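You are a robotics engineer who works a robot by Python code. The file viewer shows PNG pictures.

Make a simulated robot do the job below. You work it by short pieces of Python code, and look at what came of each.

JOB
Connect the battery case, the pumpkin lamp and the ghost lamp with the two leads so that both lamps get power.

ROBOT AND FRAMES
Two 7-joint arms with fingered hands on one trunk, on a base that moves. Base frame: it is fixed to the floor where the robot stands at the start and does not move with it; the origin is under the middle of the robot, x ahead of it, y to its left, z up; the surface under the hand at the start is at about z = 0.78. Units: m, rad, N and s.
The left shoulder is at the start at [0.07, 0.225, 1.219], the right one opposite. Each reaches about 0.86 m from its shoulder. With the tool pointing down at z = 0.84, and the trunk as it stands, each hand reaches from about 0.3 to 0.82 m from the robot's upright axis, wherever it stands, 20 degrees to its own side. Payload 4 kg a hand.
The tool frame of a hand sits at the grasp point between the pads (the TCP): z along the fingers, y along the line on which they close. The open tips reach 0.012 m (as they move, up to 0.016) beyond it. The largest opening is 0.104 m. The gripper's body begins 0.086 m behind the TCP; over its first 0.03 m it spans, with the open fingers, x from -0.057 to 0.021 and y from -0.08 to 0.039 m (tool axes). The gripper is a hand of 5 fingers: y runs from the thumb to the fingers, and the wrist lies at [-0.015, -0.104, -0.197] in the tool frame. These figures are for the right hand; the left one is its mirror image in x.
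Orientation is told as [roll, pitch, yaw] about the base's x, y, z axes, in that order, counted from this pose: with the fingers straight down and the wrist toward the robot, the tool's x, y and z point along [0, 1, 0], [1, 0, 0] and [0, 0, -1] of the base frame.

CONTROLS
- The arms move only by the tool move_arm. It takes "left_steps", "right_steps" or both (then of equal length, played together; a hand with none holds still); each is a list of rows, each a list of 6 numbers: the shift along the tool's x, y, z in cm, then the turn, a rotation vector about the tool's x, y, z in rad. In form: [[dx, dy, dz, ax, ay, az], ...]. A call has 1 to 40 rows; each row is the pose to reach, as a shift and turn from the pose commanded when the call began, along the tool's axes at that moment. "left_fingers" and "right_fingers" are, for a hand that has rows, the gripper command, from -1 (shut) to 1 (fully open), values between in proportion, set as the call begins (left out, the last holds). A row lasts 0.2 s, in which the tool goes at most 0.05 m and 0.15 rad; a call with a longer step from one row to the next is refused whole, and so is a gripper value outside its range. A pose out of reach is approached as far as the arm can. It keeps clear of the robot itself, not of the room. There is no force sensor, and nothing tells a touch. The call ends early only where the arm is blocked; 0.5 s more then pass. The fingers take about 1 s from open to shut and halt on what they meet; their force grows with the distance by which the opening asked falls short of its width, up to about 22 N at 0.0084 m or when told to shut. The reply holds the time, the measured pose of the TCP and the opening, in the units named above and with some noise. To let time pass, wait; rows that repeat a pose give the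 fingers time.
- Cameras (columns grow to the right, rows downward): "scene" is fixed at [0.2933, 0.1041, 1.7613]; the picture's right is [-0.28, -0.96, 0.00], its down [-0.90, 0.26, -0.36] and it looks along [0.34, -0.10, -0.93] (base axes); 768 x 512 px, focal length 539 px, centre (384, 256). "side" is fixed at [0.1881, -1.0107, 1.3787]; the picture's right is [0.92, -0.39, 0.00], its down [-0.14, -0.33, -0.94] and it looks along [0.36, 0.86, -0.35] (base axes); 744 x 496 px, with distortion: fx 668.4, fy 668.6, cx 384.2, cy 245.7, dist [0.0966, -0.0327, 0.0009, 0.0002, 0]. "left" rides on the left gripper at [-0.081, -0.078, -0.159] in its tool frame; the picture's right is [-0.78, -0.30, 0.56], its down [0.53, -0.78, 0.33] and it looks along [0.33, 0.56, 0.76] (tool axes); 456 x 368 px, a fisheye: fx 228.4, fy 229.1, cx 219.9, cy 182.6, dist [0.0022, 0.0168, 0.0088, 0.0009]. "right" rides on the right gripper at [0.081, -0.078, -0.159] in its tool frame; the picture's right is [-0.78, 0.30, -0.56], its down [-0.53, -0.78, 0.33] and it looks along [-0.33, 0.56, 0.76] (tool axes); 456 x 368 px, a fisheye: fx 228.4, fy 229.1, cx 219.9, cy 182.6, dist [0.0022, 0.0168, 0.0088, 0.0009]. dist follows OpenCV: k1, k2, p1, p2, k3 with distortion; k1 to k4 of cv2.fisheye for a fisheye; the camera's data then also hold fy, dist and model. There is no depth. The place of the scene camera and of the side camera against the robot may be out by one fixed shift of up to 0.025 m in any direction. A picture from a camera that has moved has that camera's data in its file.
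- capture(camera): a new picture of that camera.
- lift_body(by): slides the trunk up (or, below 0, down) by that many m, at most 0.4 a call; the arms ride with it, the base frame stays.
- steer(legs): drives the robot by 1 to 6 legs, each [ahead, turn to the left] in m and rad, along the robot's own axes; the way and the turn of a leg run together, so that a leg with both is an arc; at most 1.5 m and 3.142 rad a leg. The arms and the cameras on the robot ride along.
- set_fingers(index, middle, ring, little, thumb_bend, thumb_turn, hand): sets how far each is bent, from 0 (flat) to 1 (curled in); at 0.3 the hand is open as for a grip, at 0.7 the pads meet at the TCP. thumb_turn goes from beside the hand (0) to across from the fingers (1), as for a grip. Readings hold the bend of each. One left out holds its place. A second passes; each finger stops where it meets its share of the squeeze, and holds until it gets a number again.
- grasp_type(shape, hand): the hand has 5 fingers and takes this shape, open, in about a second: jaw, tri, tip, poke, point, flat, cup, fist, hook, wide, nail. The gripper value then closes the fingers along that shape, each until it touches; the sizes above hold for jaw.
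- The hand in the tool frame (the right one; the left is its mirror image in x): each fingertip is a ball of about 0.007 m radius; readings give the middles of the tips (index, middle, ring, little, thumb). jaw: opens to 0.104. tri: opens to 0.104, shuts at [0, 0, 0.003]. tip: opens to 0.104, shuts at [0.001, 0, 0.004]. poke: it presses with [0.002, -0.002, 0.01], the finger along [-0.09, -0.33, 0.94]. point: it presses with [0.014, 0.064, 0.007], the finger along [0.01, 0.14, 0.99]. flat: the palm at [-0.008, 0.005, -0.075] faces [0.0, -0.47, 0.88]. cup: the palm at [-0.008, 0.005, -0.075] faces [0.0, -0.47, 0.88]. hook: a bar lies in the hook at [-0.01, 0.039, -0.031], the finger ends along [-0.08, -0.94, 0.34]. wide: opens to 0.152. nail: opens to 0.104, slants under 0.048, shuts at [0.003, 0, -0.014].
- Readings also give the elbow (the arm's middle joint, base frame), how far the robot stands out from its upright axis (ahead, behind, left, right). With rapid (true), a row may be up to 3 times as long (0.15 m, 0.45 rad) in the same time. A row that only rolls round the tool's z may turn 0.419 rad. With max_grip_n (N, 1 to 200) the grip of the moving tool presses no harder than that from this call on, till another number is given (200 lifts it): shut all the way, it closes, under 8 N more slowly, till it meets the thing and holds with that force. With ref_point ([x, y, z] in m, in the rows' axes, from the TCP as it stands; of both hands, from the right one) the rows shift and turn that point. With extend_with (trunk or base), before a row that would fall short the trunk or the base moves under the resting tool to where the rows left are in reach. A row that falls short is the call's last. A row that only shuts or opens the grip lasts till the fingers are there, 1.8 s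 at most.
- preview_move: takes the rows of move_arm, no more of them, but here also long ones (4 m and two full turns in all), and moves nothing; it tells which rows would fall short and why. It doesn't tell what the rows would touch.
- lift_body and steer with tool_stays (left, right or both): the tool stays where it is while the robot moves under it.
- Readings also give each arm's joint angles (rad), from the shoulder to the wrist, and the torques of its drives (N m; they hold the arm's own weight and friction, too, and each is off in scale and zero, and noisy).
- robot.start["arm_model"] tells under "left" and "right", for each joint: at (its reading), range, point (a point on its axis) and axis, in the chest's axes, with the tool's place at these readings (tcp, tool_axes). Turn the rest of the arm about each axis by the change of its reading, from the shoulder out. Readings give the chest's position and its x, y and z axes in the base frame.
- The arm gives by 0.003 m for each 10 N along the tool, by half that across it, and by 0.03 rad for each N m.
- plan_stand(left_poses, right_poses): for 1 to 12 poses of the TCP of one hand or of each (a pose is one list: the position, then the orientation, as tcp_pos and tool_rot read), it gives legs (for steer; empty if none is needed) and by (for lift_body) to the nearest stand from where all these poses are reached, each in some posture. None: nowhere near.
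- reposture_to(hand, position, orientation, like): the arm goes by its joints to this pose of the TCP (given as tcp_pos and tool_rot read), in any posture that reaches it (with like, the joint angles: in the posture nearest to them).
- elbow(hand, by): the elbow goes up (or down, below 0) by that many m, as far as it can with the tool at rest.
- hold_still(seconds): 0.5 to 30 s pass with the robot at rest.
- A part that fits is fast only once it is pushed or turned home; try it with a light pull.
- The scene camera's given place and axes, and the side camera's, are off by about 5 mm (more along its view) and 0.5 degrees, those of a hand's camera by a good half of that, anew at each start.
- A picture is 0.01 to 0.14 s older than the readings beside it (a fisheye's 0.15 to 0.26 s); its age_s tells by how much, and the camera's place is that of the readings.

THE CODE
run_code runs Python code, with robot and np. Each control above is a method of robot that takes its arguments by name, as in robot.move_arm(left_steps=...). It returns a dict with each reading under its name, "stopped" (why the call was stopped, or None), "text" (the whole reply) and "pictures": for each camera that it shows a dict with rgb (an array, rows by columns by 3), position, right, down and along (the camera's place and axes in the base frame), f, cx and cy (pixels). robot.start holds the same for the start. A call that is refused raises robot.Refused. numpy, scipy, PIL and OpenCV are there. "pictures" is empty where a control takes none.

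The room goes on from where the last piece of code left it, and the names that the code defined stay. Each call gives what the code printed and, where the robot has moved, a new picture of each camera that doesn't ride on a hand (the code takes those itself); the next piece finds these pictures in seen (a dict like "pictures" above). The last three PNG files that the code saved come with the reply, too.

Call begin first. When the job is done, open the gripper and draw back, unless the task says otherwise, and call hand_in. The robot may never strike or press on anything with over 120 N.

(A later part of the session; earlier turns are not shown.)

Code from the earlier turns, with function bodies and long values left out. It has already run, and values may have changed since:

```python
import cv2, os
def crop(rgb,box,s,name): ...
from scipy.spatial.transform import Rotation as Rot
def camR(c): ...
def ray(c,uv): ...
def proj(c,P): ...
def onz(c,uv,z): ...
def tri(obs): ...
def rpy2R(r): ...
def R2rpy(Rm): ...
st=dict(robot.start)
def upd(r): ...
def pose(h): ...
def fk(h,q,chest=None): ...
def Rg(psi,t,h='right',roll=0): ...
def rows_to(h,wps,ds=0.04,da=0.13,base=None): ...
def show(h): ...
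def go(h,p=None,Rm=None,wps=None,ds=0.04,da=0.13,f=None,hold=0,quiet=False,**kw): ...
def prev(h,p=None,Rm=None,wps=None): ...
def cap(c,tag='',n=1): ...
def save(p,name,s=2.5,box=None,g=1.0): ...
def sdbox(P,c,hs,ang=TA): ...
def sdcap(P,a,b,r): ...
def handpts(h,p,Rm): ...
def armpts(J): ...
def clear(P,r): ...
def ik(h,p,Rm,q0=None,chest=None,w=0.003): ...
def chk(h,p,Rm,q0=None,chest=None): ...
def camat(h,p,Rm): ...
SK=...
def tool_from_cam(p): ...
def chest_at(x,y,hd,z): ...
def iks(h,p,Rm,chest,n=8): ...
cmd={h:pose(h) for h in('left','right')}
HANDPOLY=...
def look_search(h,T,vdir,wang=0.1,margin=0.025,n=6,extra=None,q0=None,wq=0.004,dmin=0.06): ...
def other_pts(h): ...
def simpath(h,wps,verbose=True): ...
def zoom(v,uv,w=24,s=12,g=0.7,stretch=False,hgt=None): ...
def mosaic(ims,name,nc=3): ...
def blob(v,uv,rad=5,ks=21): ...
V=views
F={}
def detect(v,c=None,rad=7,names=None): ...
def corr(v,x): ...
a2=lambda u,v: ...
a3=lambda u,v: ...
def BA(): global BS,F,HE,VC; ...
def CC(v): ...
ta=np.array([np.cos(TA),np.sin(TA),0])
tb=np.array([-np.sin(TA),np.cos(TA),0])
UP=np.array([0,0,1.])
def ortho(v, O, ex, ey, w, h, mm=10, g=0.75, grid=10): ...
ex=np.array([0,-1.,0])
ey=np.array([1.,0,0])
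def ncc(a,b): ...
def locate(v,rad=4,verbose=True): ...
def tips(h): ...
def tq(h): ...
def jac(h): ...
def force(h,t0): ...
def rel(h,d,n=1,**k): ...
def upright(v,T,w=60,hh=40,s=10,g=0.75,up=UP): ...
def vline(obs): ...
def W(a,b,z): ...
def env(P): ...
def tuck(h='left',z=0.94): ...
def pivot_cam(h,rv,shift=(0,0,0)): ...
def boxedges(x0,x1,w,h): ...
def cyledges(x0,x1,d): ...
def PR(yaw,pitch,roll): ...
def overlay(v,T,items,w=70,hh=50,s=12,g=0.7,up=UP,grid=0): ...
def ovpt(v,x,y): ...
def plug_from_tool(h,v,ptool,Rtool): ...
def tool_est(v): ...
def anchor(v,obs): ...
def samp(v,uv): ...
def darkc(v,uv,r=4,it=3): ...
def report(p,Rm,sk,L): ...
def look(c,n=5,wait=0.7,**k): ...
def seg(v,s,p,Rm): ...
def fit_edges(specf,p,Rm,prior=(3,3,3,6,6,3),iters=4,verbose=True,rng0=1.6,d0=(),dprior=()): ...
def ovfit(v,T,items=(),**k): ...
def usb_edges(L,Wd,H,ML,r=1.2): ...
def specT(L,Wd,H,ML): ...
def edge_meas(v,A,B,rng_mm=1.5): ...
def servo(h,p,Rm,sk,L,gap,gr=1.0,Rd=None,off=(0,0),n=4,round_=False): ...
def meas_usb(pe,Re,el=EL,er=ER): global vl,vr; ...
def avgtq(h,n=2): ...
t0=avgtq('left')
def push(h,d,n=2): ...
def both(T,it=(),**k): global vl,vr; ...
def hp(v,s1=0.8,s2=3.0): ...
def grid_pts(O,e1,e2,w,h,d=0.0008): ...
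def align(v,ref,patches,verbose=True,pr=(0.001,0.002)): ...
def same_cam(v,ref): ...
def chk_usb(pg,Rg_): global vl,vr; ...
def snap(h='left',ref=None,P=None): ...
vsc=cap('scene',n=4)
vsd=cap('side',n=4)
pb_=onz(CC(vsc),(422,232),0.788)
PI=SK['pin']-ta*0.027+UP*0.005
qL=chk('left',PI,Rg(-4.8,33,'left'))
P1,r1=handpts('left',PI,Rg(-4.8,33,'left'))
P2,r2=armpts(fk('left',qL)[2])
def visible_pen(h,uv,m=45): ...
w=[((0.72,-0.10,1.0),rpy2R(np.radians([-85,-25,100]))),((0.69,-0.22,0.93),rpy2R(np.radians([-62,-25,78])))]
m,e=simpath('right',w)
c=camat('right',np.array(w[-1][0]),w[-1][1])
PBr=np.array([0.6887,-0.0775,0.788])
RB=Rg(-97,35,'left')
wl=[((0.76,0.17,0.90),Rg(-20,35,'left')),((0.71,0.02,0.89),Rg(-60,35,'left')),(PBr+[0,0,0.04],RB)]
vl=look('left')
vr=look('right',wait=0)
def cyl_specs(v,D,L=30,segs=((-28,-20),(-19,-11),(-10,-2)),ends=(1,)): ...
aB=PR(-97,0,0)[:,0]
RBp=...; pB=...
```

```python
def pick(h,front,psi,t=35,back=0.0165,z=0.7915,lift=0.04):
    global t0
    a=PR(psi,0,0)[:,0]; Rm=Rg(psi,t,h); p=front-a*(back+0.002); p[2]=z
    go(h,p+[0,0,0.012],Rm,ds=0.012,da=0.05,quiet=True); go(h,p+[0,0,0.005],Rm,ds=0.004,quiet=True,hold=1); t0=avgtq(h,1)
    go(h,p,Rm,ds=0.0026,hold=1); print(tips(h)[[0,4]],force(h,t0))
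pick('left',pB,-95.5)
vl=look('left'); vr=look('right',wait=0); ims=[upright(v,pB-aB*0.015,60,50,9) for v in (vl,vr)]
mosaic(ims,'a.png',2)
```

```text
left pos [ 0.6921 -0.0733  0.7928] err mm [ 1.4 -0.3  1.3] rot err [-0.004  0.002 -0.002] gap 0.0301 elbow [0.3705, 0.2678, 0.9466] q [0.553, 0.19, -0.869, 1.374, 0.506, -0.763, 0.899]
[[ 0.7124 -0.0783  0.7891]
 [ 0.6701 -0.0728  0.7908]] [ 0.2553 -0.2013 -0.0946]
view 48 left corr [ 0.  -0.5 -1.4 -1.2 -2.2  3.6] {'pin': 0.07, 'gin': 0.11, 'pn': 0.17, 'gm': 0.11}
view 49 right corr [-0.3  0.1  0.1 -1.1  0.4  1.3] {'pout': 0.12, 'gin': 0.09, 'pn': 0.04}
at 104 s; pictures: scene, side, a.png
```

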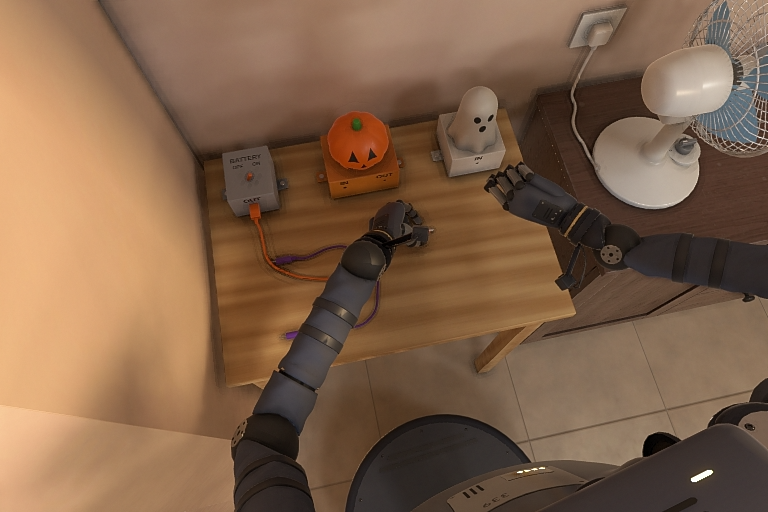

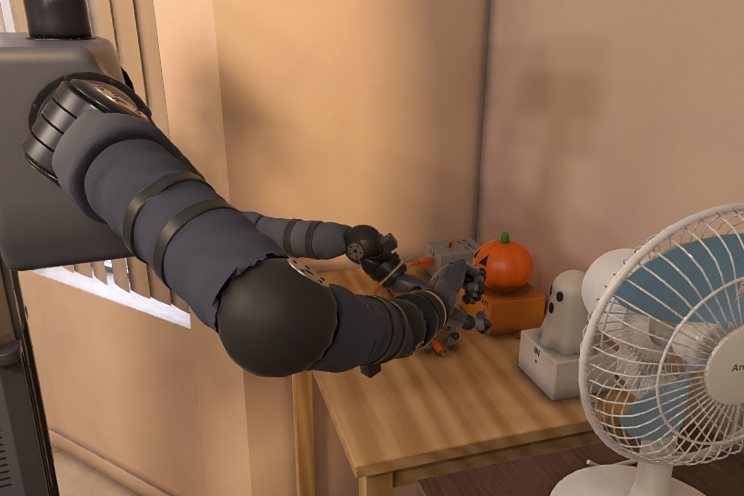

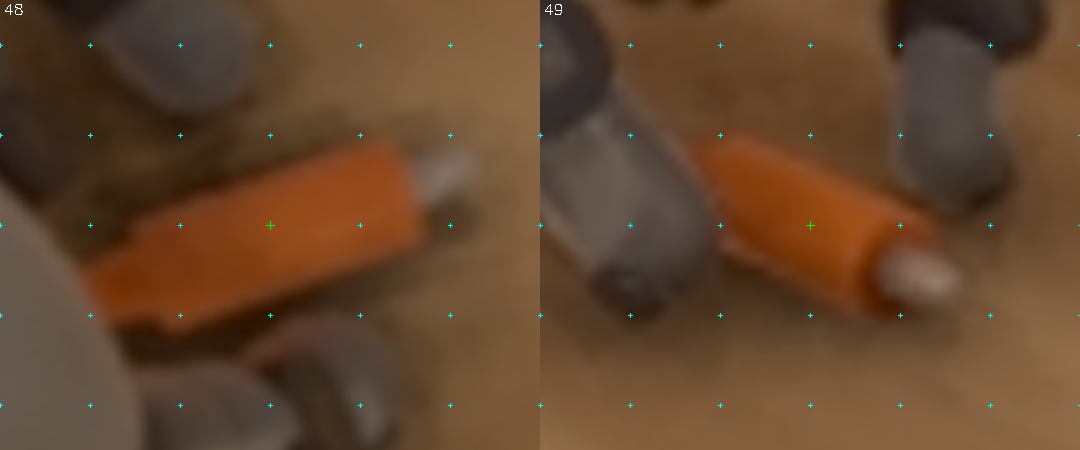

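```python
rel('left',(0,0,-0.0015),hold=1); print(force('left',t0))
go('left',cmd['left'][0],f=-1,hold=5); print(st['left_fingertips'][0],st['left_fingertips'][4],force('left',t0))
vl=look('left'); vr=look('right',wait=0); ims=[upright(v,pB-aB*0.015,60,50,9) for v in (vl,vr)]
rel('left',(0,0,0.036),n=6,hold=1); print(st['left_fingertips'][0],st['left_fingertips'][4])
vl=look('left'); vr=look('right',wait=0); ims+=[upright(v,pB-aB*0.015+UP*0.034,60,50,9) for v in (vl,vr)]
mosaic(ims,'a.png',2)
```

```text
left pos [ 0.6922 -0.0731  0.7924] err mm [ 1.5 -0.1  2.4] rot err [-0.006  0.003 -0.002] gap 0.0307 elbow [0.3723, 0.2721, 0.9482] q [0.553, 0.19, -0.869, 1.37, 0.508, -0.761, 0.897]
[ 0.9354 -1.0409  0.8999]
left pos [ 0.6921 -0.0731  0.7924] err mm [ 1.4 -0.1  2.4] rot err [-0.006  0.002 -0.002] gap 0.0052 elbow [0.3723, 0.2721, 0.9482] q [0.553, 0.19, -0.869, 1.372, 0.506, -0.759, 0.899]
[-0.0019, 0.0097, 0.0041] [-0.0006, -0.0096, 0.0032] [ 0.3231 -0.7186  1.9565]
view 50 left corr [ 0.  -0.5 -1.3 -1.3 -2.4  3.5] {'pin': 0.1, 'gin': 0.11, 'pn': 0.14, 'gm': 0.13}
view 51 right corr [-0.4  0.1  0.2 -1.1  0.3  1. ] {'pout': 0.12, 'gin': 0.08, 'pn': 0.05}
left pos [ 0.6917 -0.0731  0.8274] err mm [ 1.  -0.1  1.4] rot err [-0.004  0.001 -0.002] gap 0.0 elbow [0.3771, 0.279, 0.9519] q [0.574, 0.204, -0.846, 1.466, 0.506, -0.859, 0.929]
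[-0.0015, 0.0034, 0.0042] [0.0032, -0.004, 0.0029]
view 52 left corr [-0.7 -0.6 -1.3 -0.7 -1.1  2.5] {'gin': 0.26, 'pn': 0.15, 'geL': 0.05, 'gm': 0.06, 'geR': 0.11}
view 53 right corr [-0.4  0.1  0.  -1.   0.3  1.3] {'pout': 0.11, 'gin': 0.09, 'pn': 0.03}
at 110 s; pictures: scene, side, a.png
```

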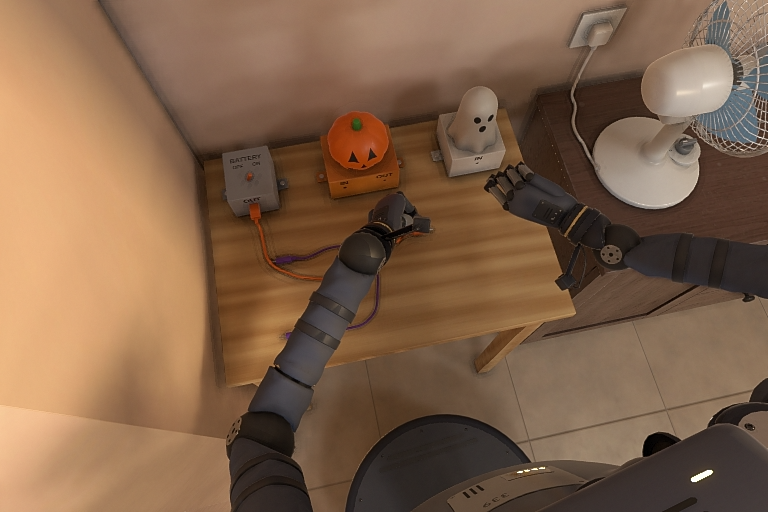

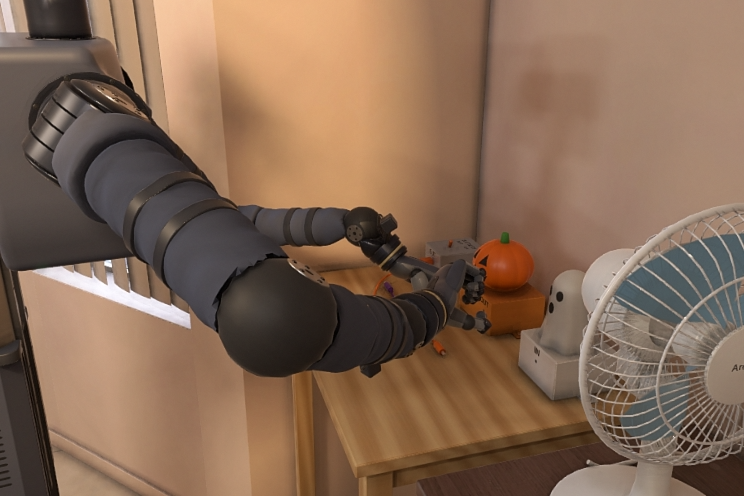

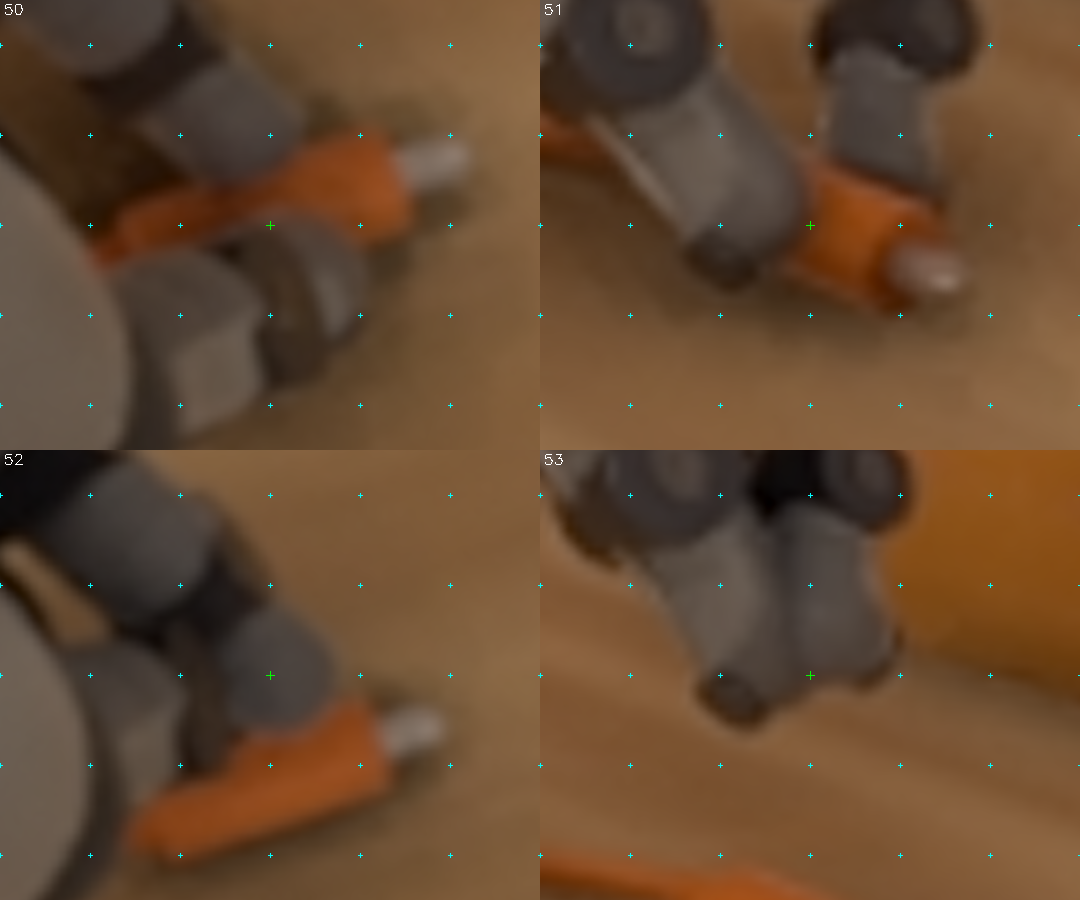

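```python
upd(robot.grasp_type(shape='nail',hand='left')); print(st['left_fingertips'],st['left_finger_gap'])
ims=[]
for f in (-0.45,-0.6,-0.75):
    go('left',cmd['left'][0],Rg(-95.5,20,'left'),f=f,hold=2,quiet=True); print(f,st['left_finger_gap'],st['left_fingertips'],st['left_bend'])
    vr=look('right',verbose=False); T=tips('left')[[0,4]].mean(0)
    c=[([np.c_[np.cos(np.linspace(0,6.3,30))*0.007,np.zeros(30),np.sin(np.linspace(0,6.3,30))*0.007]],t_,PR(-45,0,0),(0,255,255)) for t_ in tips('left')[[0,4]]]
    ims.append(overlay(vr,T+UP*0.015,c,80,80,7,g=0.55))
mosaic(ims,'a.png',3)
vl=look('left'); save(vl,'b.png')
```

```text
[[0.0007, 0.0542, 0.0038], [0.0085, -0.0037, -0.0479], [0.0251, -0.0073, -0.0563], [0.0363, -0.0068, -0.0636], [0.0017, -0.0527, 0.0027]] 0.095
-0.45 0.0328 [[-0.0022, 0.0217, -0.0145], [0.0093, -0.004, -0.0476], [0.0253, -0.0074, -0.0549], [0.0362, -0.0075, -0.0625], [-0.0018, -0.0244, -0.0155]] [0.7, 0.93, 0.95, 0.96, 0.48, 1.0]
-0.6 0.0201 [[-0.0038, 0.0165, -0.0137], [0.009, -0.0038, -0.048], [0.0253, -0.0074, -0.0549], [0.0375, -0.0078, -0.0605], [-0.0011, -0.0175, -0.016]] [0.72, 0.93, 0.95, 0.96, 0.5, 1.0]
-0.75 0.0135 [[-0.0028, 0.0142, -0.0139], [0.0087, -0.0037, -0.0475], [0.0253, -0.0074, -0.0549], [0.0363, -0.0079, -0.0605], [-0.0015, -0.0145, -0.0163]] [0.73, 0.93, 0.95, 0.96, 0.5, 1.0]
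view 57 left corr [-1.   0.1 -0.4 -1.1 -3.4  3.9] {'gin': 0.07, 'pn': 0.18, 'gm': 0.06}
at 118 s; pictures: scene, side, a.png, b.png
```

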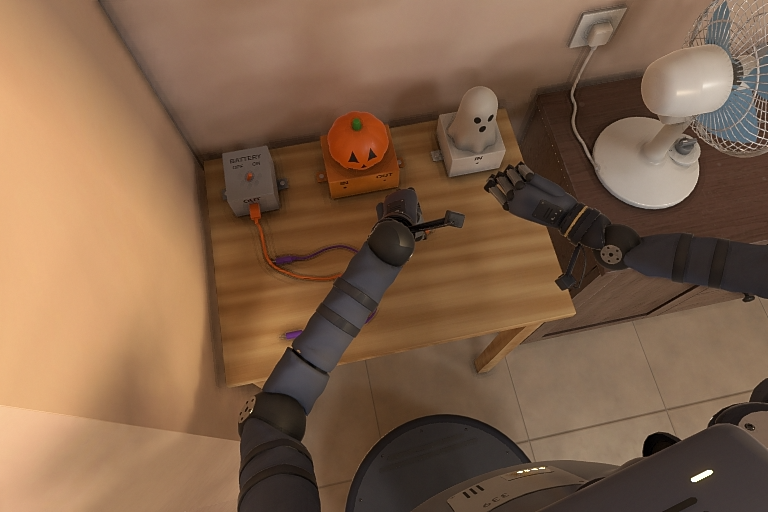

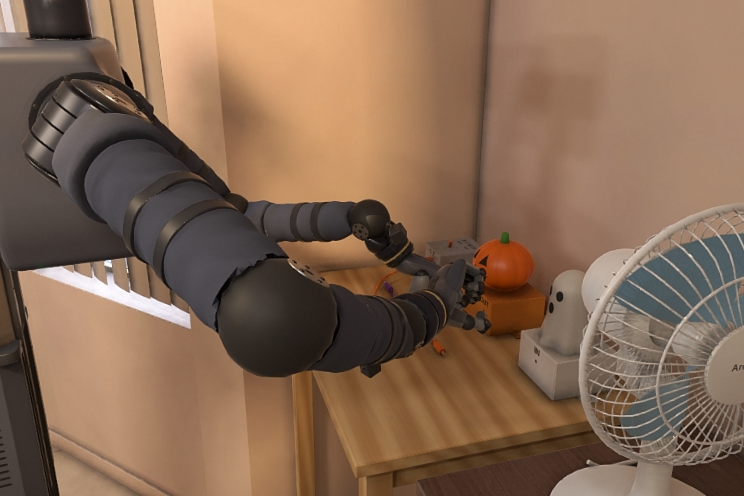

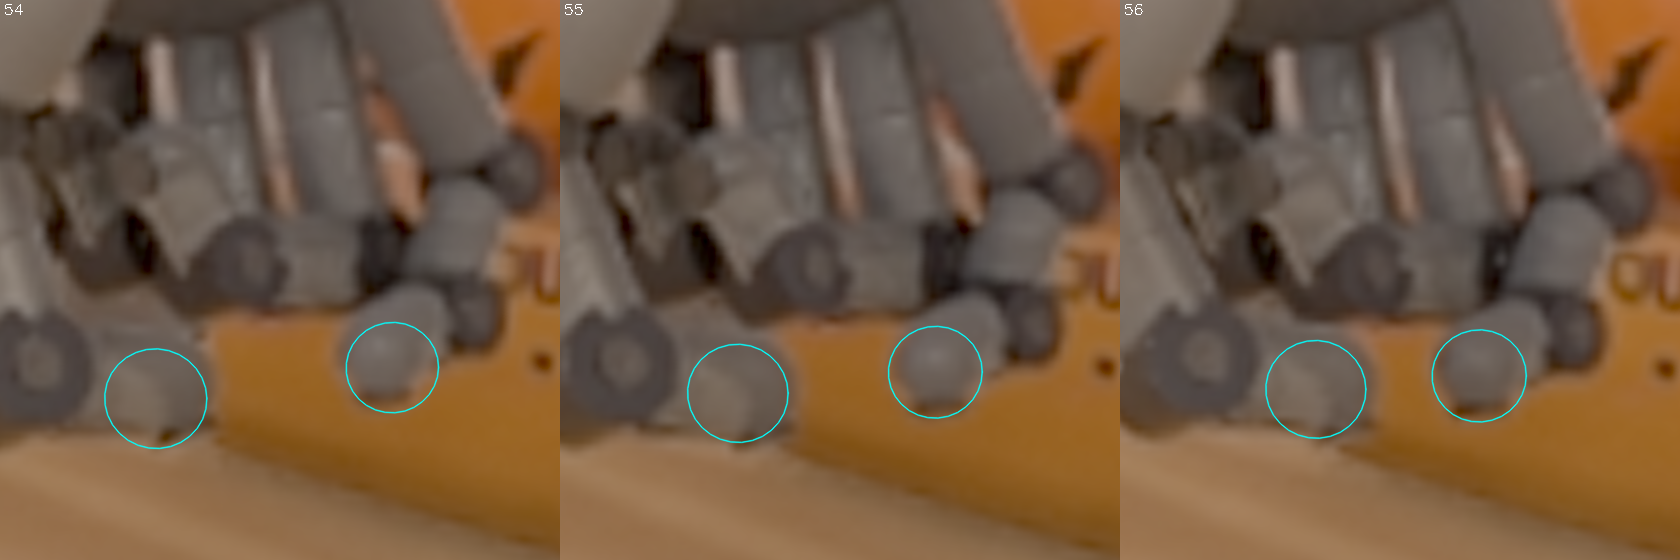

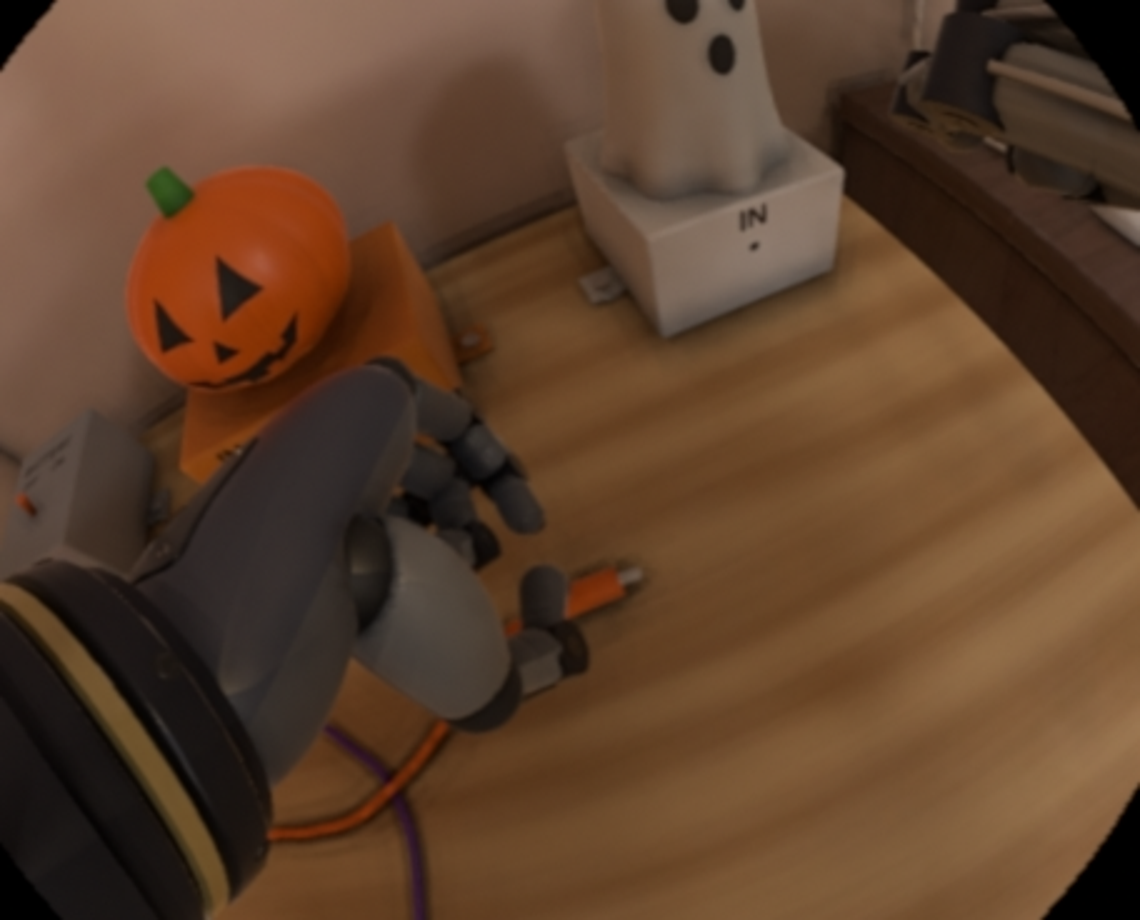

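```python
vr=V[56]
pB,RBp=fit_edges([(vl,[('cyl',-12,-7,6,1),('cyl',-12,-7,6,-1),('cyl',-7,-2,6,1),('cyl',-7,-2,6,-1),('end',0,6,1)]),(vr,cyl_specs(vr,12,ends=())),(V[52],[('cyl',-28,-20,6,1),('cyl',-19,-11,6,1),('cyl',-10,-2,6,1),('end',0,6,1)])],pB,PR(-98,0,0),prior=(3,3,0.5,0.01,1,5),rng0=2.2)
psiB=Rot.from_matrix(RBp).as_euler('ZYX',degrees=True)[0]; print(pB,psiB)
mosaic([ovfit(v,PBr,w=60,hh=44,s=10) for v in (vl,vr,V[52])],'b.png',3)
def pick_nail(h,front,psi,t=18,back=0.016,z=0.7895,f=-0.5):
    global t0
    a=PR(psi,0,0)[:,0]; Rm=Rg(psi,t,h); c=front-a*back; c[2]=z
    p=c-Rm@np.array([0.0025*(1 if h=='right' else -1),0,-0.015])
    go(h,p+[0,0,0.016],Rm,ds=0.012,da=0.05,f=f,quiet=True,hold=2); go(h,p+[0,0,0.005],Rm,ds=0.004,quiet=True,hold=1); t0=avgtq(h,1)
    go(h,p,Rm,ds=0.0026,hold=1); print(tips(h)[[0,4]],force(h,t0))
    for i in range(3):
        if force(h,t0)[2]>1.8: break
        rel(h,(0,0,-0.001),hold=1,quiet=True); print(tips(h)[[0,4]],force(h,t0))
if abs(psiB+97)<5:
    pick_nail('left',pB,psiB)
    vl=look('left'); vr=look('right',wait=0); mosaic([upright(v,pB-aB*0.015,70,60,9,g=0.6) for v in (vl,vr)],'a.png',2)
```

```text
res px [-0.46 -0.02 -0.23  0.03 -0.08 -0.34  0.01 -0.18  0.07 -0.16  0.31  0.53  0.14  0.48  0.09] 
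sd [0.2  0.29 0.39 0.01 0.99 1.54] dims []
[ 0.6893 -0.0907  0.7888] -94.54639142960355
left pos [ 0.6907 -0.0768  0.7746] err mm [0.3 0.2 0.1] rot err [-0.006 -0.002 -0.005] gap 0.0267 elbow [0.3854, 0.2369, 0.9538] q [0.606, 0.094, -0.951, 1.332, 0.227, -0.988, 0.981]
[[ 0.7117 -0.0762  0.7882]
 [ 0.6701 -0.0723  0.7896]] [-1.0327  1.1886  1.1397]
[[ 0.7118 -0.0764  0.7878]
 [ 0.6702 -0.0725  0.7892]] [-1.7324  1.3389  1.805 ]
view 58 left corr [-0.5 -1.4 -0.7  0.3 -3.1  3.3] {'pin': 0.07, 'pout': 0.02, 'gin': 0.08, 'pn': 0.17}
view 59 right corr [-0.3  0.   0.  -0.9  0.3  1.2] {'pout': 0.13, 'gin': 0.09, 'pn': 0.04}
at 123 s; pictures: scene, side, b.png, a.png
```

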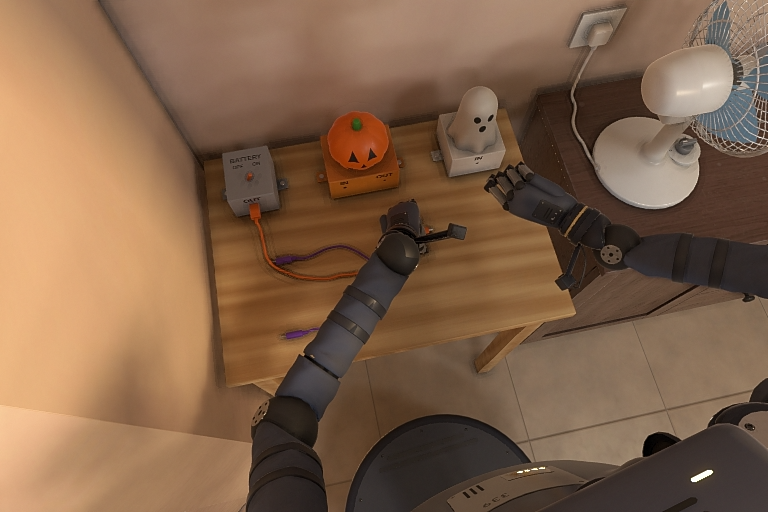

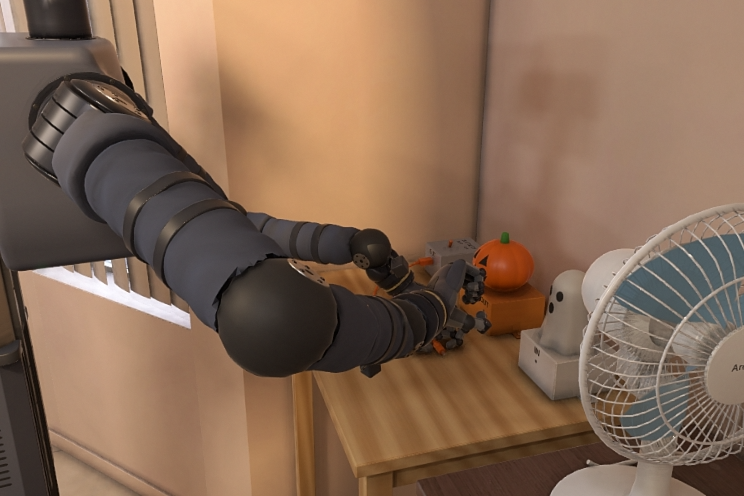

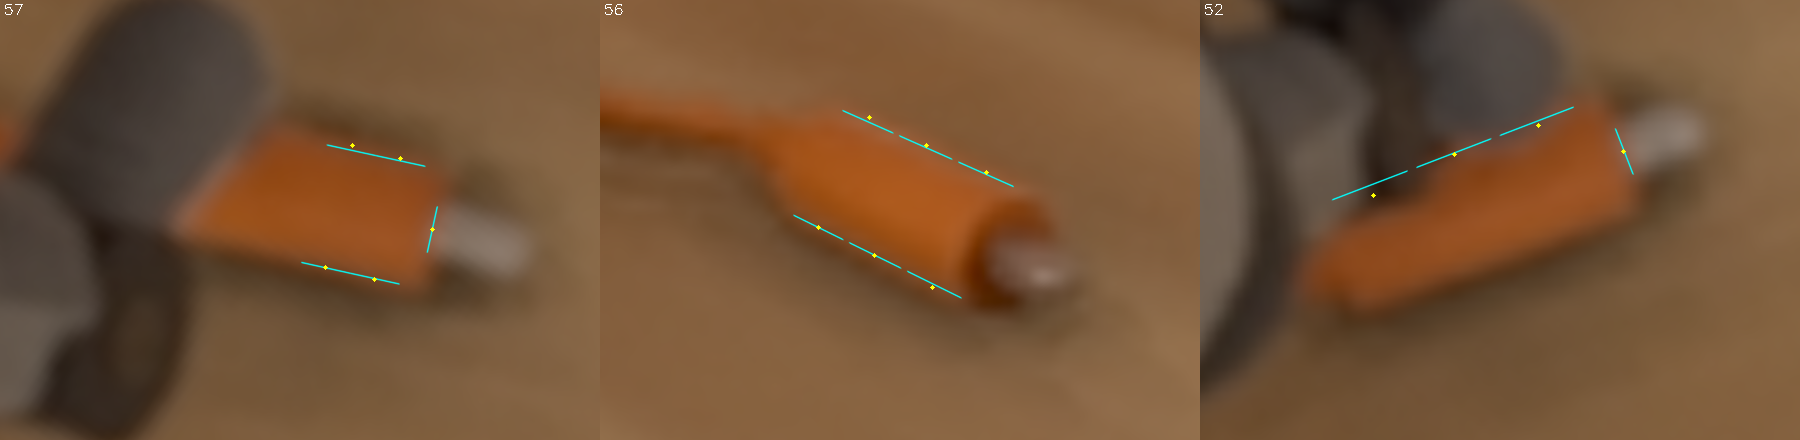

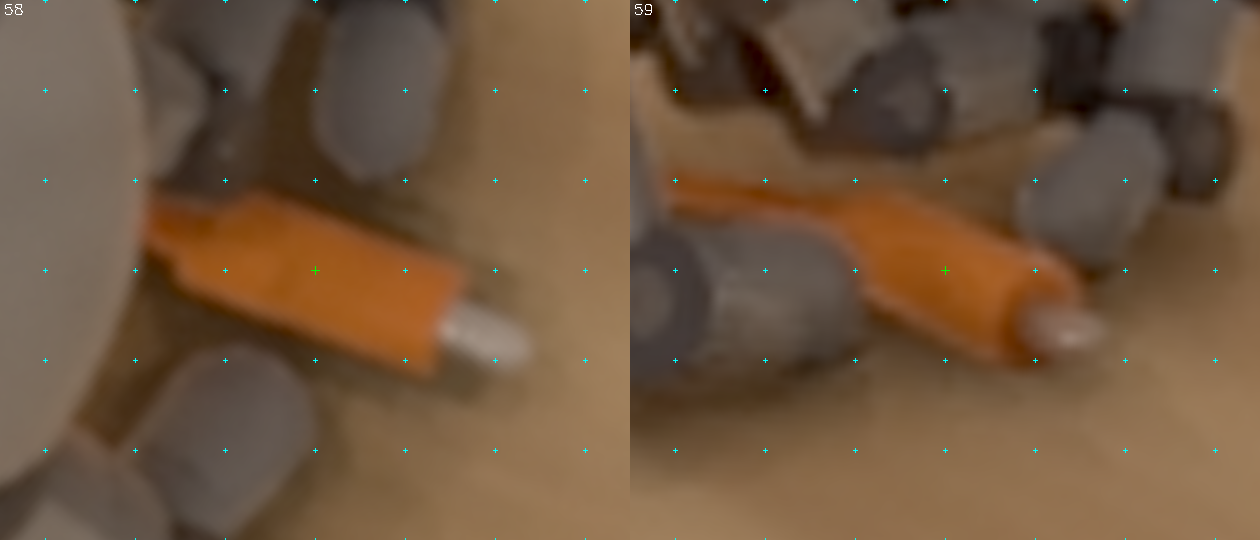

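```python
def ft(h): print('tips',st[h+'_fingertips'][0],st[h+'_fingertips'][4],'gap',st[h+'_finger_gap'],'F',np.round(force(h,t0),1))
ims=[]
def two(T,w=60,hh=44,s=9):
    global vl,vr
    vl=look('left',verbose=False); vr=look('right',wait=0,verbose=False); return [upright(v,T,w,hh,s,g=0.6) for v in (vl,vr)]
go('left',cmd['left'][0],f=-1,hold=2,max_grip_n=5,quiet=True); ft('left'); ims+=two(pB-aB*0.015)
rel('left',(0,0,0.012),n=3,hold=1,quiet=True); ft('left'); ims+=two(pB-aB*0.015+UP*0.01)
mosaic(ims,'a.png',2)
```

```text
tips [-0.0036, 0.0092, -0.0139] [-0.0029, -0.0125, -0.0152] gap 0.0067 F [-0.5  0.4  0.6]
tips [-0.0036, 0.0092, -0.0139] [-0.0029, -0.0125, -0.0152] gap 0.0066 F [-1.5  1.3  1.8]
at 127 s; pictures: scene, side, a.png
```

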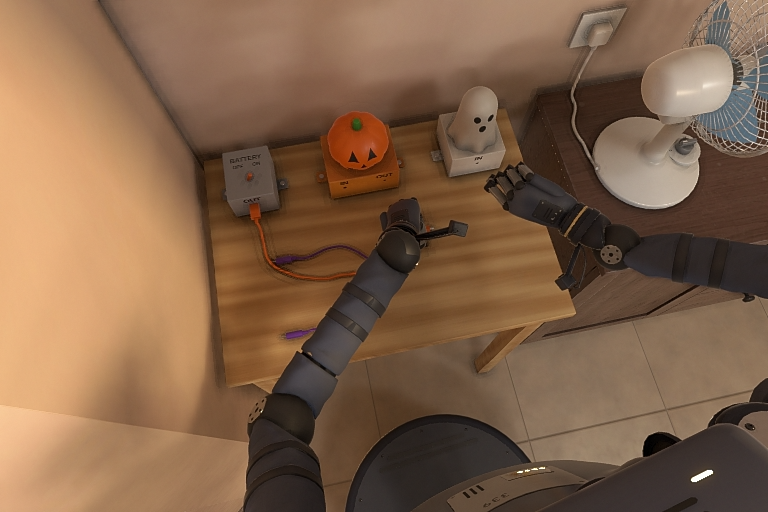

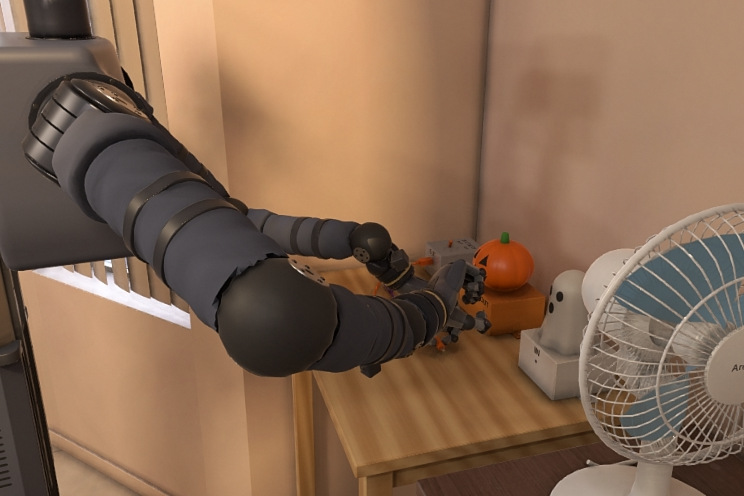

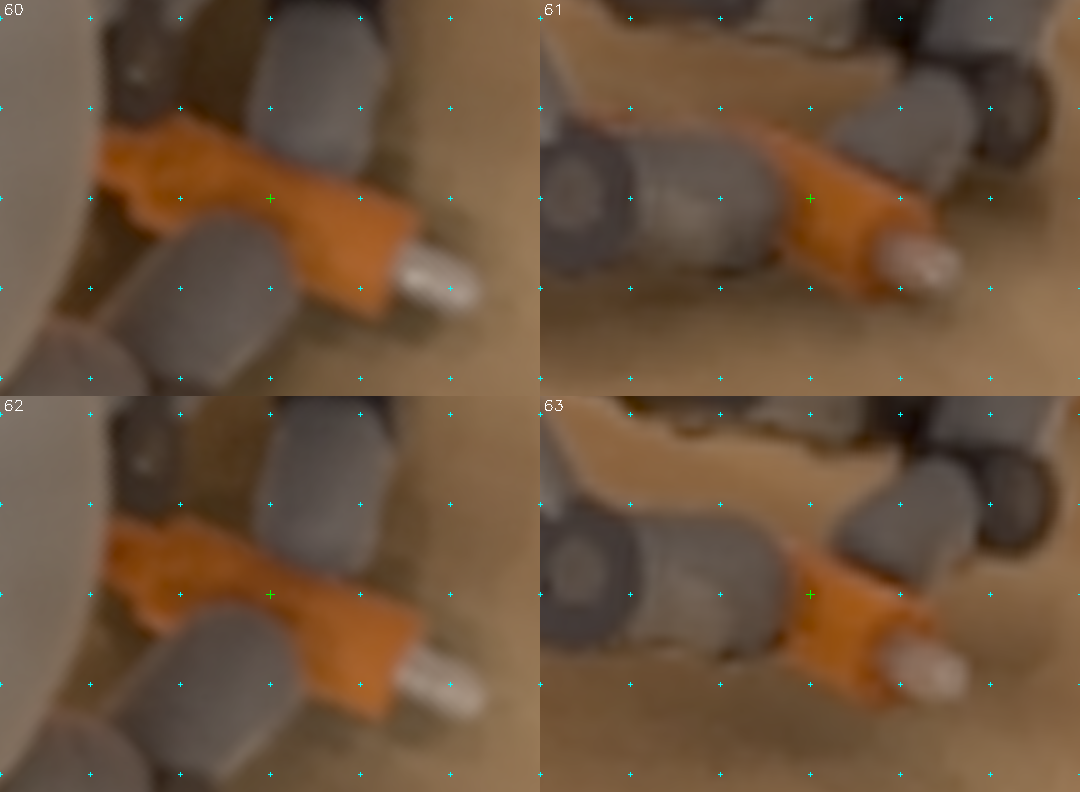

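```python
ims=[]
for n_ in (10,16,200):
    go('left',cmd['left'][0],f=-1,hold=2,max_grip_n=n_,quiet=True); ft('left'); ims+=two(pB-aB*0.015+UP*0.01)
mosaic(ims,'a.png',2)
```

```text
tips [-0.0055, 0.0085, -0.013] [-0.0029, -0.0125, -0.0152] gap 0.0054 F [-1.1  0.9  1.4]
tips [-0.0029, 0.0082, -0.014] [-0.0026, -0.0133, -0.0146] gap 0.0041 F [-0.4  0.   0.2]
tips [-0.0029, 0.0082, -0.014] [-0.0026, -0.0133, -0.0146] gap 0.0039 F [-0.6  0.6  0.6]
at 132 s; pictures: scene, side, a.png
```

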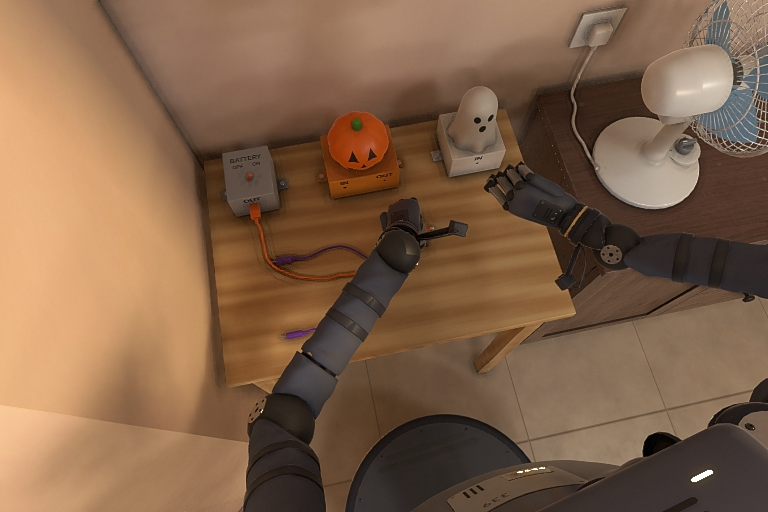

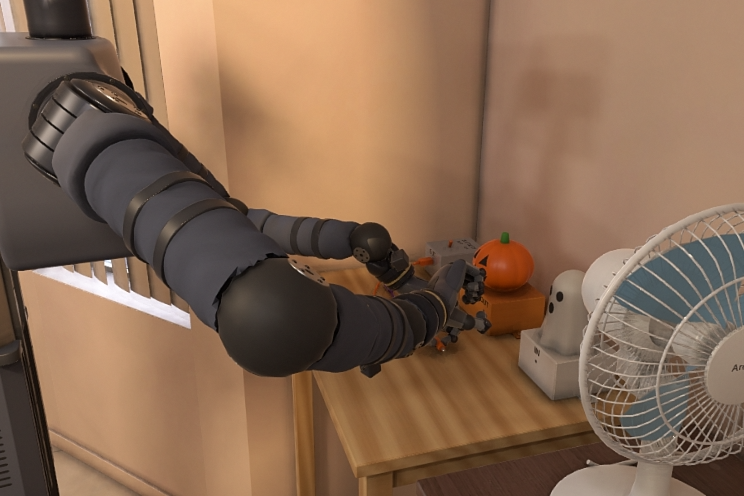

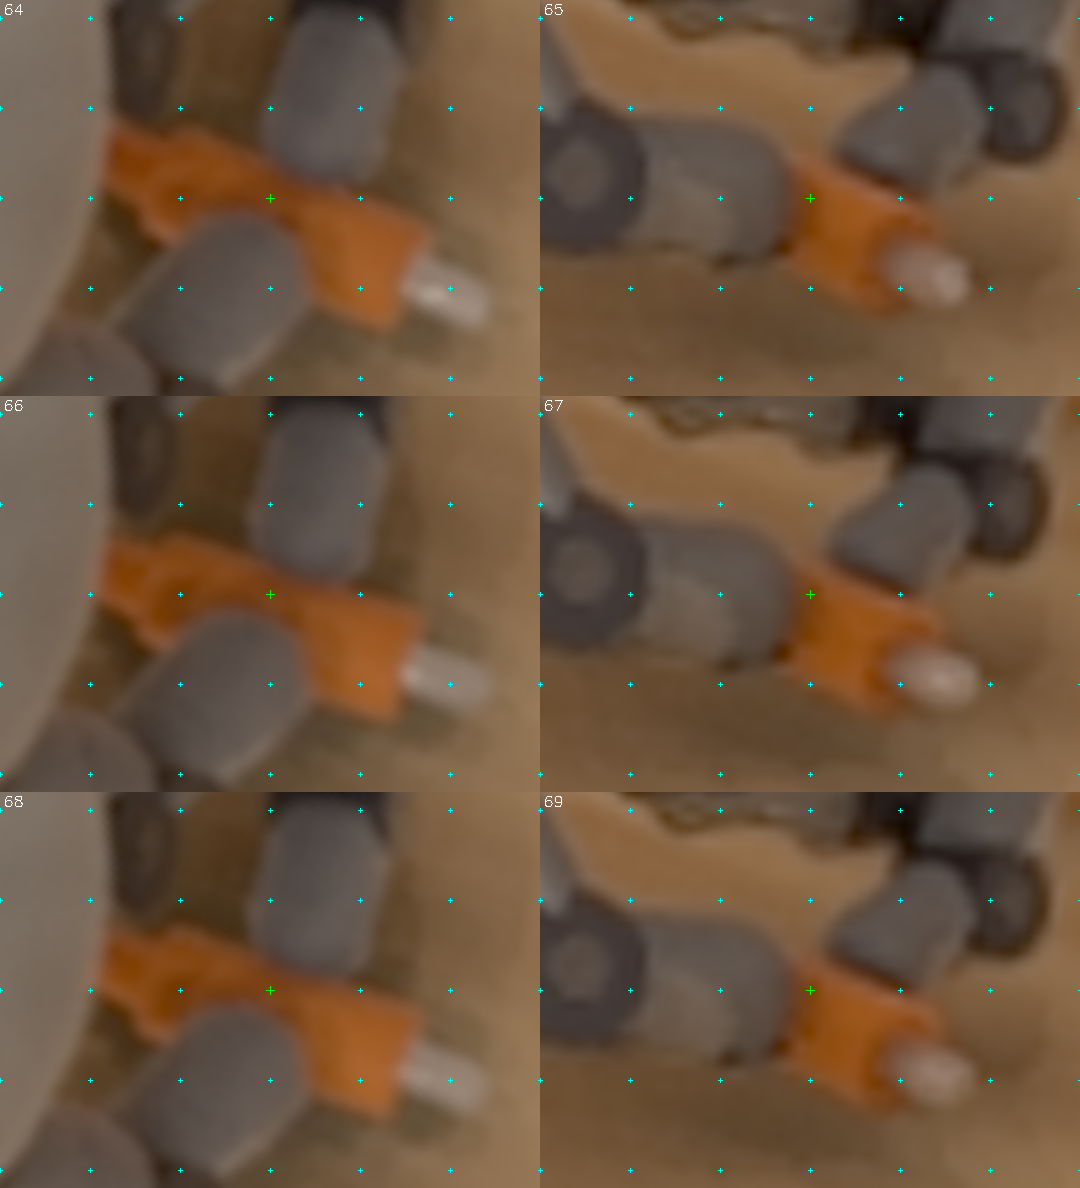

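```python
PIN_T={'left':np.array([-0.003,-0.002,-0.0125]),'right':np.array([0.003,-0.002,-0.0125])}
def hold_pose(h,c,psi,t,roll=0):
    Rm=Rg(psi,t,h,roll); return np.array(c)-Rm@PIN_T[h],Rm
wl=[hold_pose('left',(0.69,-0.07,0.822),-90,18),hold_pose('left',(0.715,-0.02,0.828),-50,18,-10),hold_pose('left',SK['pin']-ta*(0.025+0.035),-4.8,18,-22)]
simpath('left',wl); qL=chk('left',*hold_pose('left',SK['pin']-ta*0.016,-4.8,15,-22))
for w_ in wl:
    go('left',*w_,ds=0.015,da=0.09); tuck(z=0.965)
pI,RI=hold_pose('left',SK['pin']-ta*0.016,-4.8,15,-22); qL=chk('left',pI,RI)
P1,r1=handpts('left',pI,RI);P2,r2=armpts(fk('left',qL)[2])
res=look_search('right',SK['pin']-ta*0.005,-tb-ta*0.45+UP*0.15,wang=0.2,n=3,extra=(np.r_[P1,P2],np.r_[r1,r2]),margin=0.033,wq=0.006,q0=[0.88,0.57,-1.39,1.28,-1.62,-0.66,1.89])
vl=look('left'); save(vl,'a.png')
```

```text
left 14 rows ik 0.0 hand (0.0121, 'table', 11, 'row', 13) arm (0.0637, 'left', 4, 'row', 0) other (0.06, 'row', 0) q [ 0.67 -0.13 -0.5   1.14 -0.15 -1.66  2.11] elb [0.4  0.17 0.97]
left ik err 0.0001 q [ 0.9  -0.12 -0.65  0.78  0.09 -1.53  2.15] elb [0.4542 0.172  1.0289] hand (0.0052, 'pbox', 11) arm (0.0761, 'pump', 10)
left pos [ 0.6921 -0.0702  0.8099] err mm [0.1 0.8 0.7] rot err [-0.005 -0.004 -0.   ] gap 0.0039 elbow [0.3921, 0.2449, 0.9597] q [0.62, 0.105, -0.934, 1.433, 0.188, -1.117, 1.07]
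elbow [0.3921, 0.2449, 0.9597] (0.0632, 'left', 4)
left pos [ 0.7161 -0.0212  0.8149] err mm [ 0.6 -0.3 -0.1] rot err [-0.004  0.    -0.004] gap 0.0039 elbow [0.3938, 0.202, 0.9598] q [0.625, -0.019, -0.787, 1.342, -0.026, -1.485, 1.585]
elbow [0.3938, 0.202, 0.9598] (0.1015, 'left', 3)
left pos [0.752  0.0462 0.8097] err mm [ 1.7 -0.   0.5] rot err [-0.004  0.001 -0.   ] gap 0.0039 elbow [0.422, 0.1995, 0.9836] q [0.737, -0.031, -0.684, 1.129, 0.058, -1.66, 2.232]
elbow [0.3959, 0.1567, 0.9731] (0.1147, 'pump', 10)
left ik err 0.0001 q [ 0.84 -0.23 -0.34  0.77 -0.22 -1.52  2.02] elb [0.4396 0.142  1.021 ] hand (0.0052, 'pbox', 11) arm (0.0761, 'pump', 10)
0.0094 q [ 0.9   0.48 -1.4   1.21 -1.63 -0.66  1.77] p [ 0.853 -0.083  0.949] [-80. -38.  82.] cam [ 0.679 -0.09   0.861] d 0.188 ang 14 cl 0.032 [45. 60.] elb [ 0.43 -0.36  1.04]
0.0333 q [ 1.12  0.38 -1.83  1.42 -1.52 -0.09  1.71] p [0.687 0.087 0.824] [-53. -10. 109.] cam [ 0.548 -0.048  0.841] d 0.273 ang 41 cl 0.03 [209. 322.] elb [ 0.47 -0.33  1.08]
0.0266 q [ 1.17  0.44 -1.85  1.46 -1.71  0.04  1.53] p [0.699 0.051 0.827] [-61.  10. 120.] cam [ 0.582 -0.103  0.846] d 0.268 ang 27 cl 0.03 [181. 292.] elb [ 0.47 -0.35  1.1 ]
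view 70 left corr [ 0.2  0.9 -0.4 -0.7  0.3  0.3] {'pn': 0.02}
at 139 s; pictures: scene, side, a.png
```

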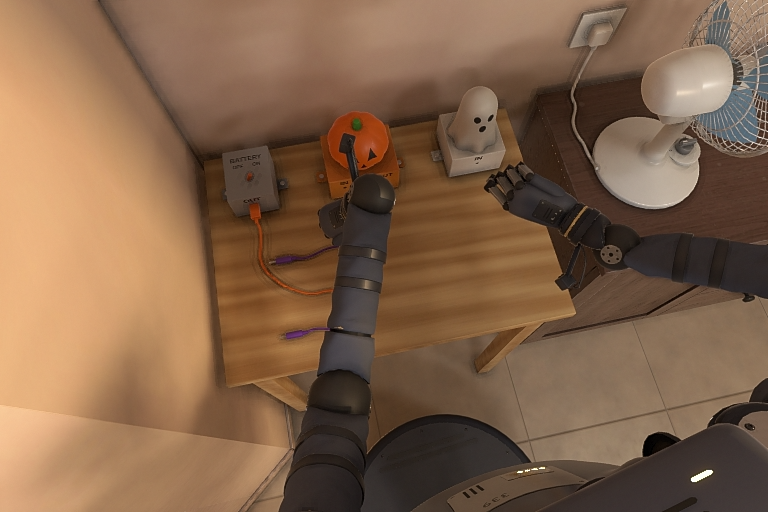

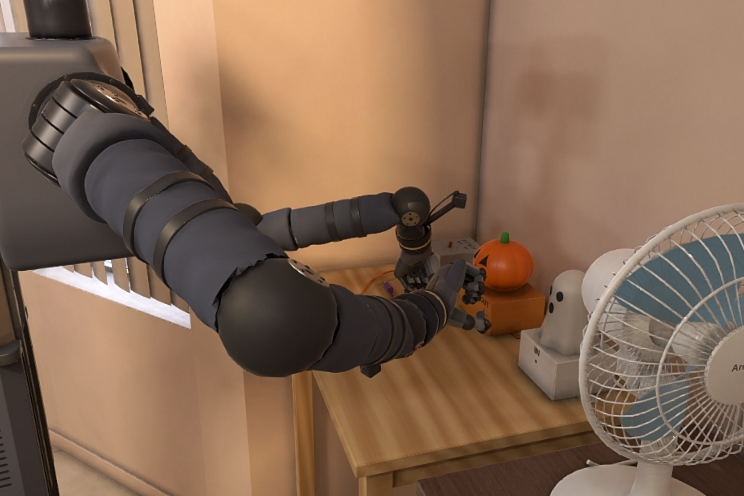

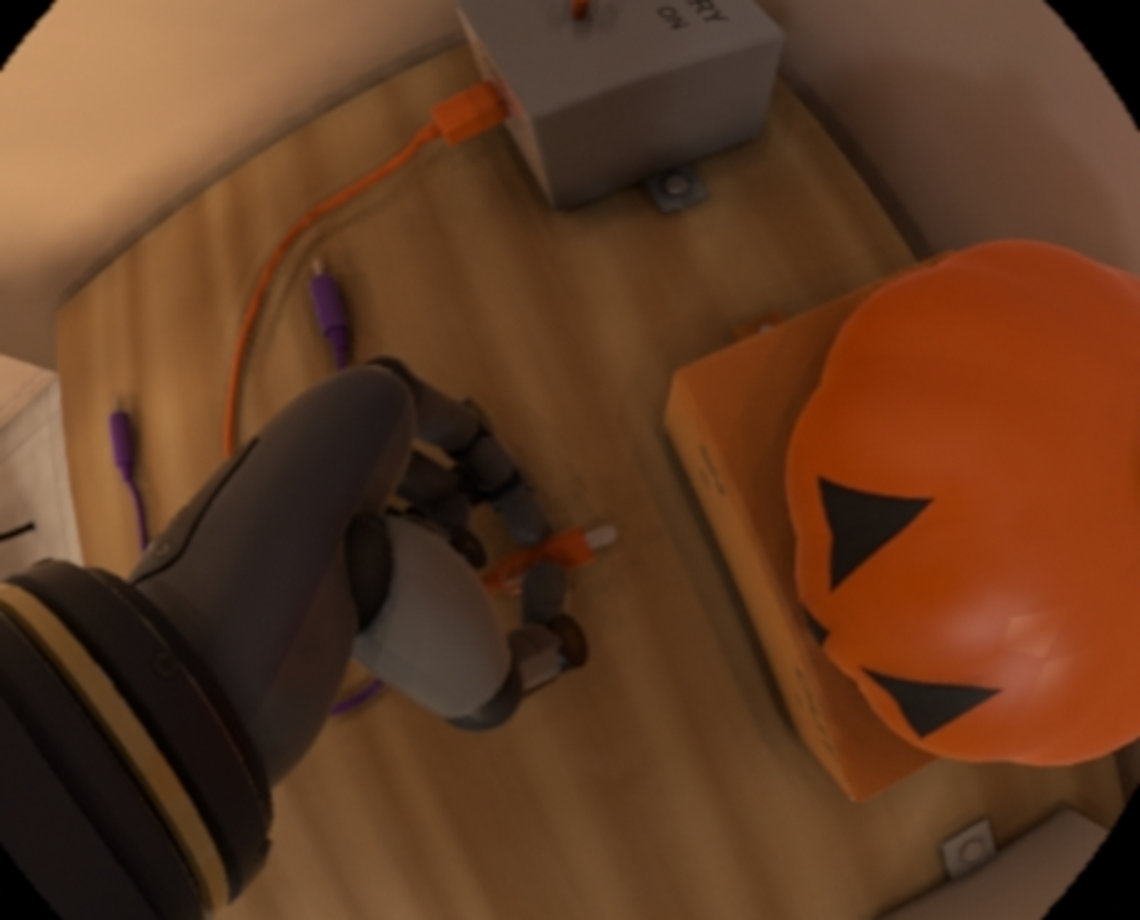

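```python
Ro=rpy2R(np.radians([-80,-36,84]))
w=[((0.74,-0.14,0.97),Ro),((0.835,-0.09,0.96),Ro)]
m,e=simpath('right',w); c=camat('right',np.array(w[-1][0]),Ro); print(c['position'],proj(c,SK['pin']),proj(c,SK['pin']-ta*0.06))
if m>0.025:
    go('right',wps=w,ds=0.025); chk('right',*pose('right'))
    vr=look('right'); save(vr,'a.png'); vl=look('left',wait=0)
    mosaic([upright(vr,SK['pin']-ta*0.04,110,60,9,g=0.6),upright(vl,SK['pin']-ta*0.04,110,60,9,g=0.6,up=tb)],'b.png',1)
```

```text
right 8 rows ik 0.0 hand (0.0457, 'pump', 11, 'row', 7) arm (0.0792, 'fan', 4, 'row', 5) other (0.055, 'row', 7) q [ 0.97  0.56 -1.51  1.34 -1.52 -0.68  1.69] elb [ 0.43 -0.38  1.06]
[ 0.6619 -0.1044  0.872 ] [45.7254 72.5675] [36.4998  3.5786]
right pos [ 0.8359 -0.0898  0.9594] err mm [ 0.9  0.2 -0.6] rot err [-0.003 -0.003  0.003] gap 0.0216 elbow [0.4262, -0.3839, 1.0551] q [0.969, 0.562, -1.508, 1.332, -1.529, -0.681, 1.702]
right ik err 0.0 q [ 0.97  0.56 -1.51  1.33 -1.53 -0.68  1.7 ] elb [ 0.4284 -0.3836  1.0561] hand (0.045, 'pump', 11) arm (0.0883, 'fan', 4)
view 71 right corr [-0.5 -0.4  0.1 -0.4 -0.1  0.8] {'pin': 0.07, 'pout': 0.03, 'pn': 0.04}
view 72 left corr [ 0.2  0.5 -0.3 -0.3  0.2  0.1] {'pn': 0.01}
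at 142 s; pictures: scene, side, a.png, b.png
```

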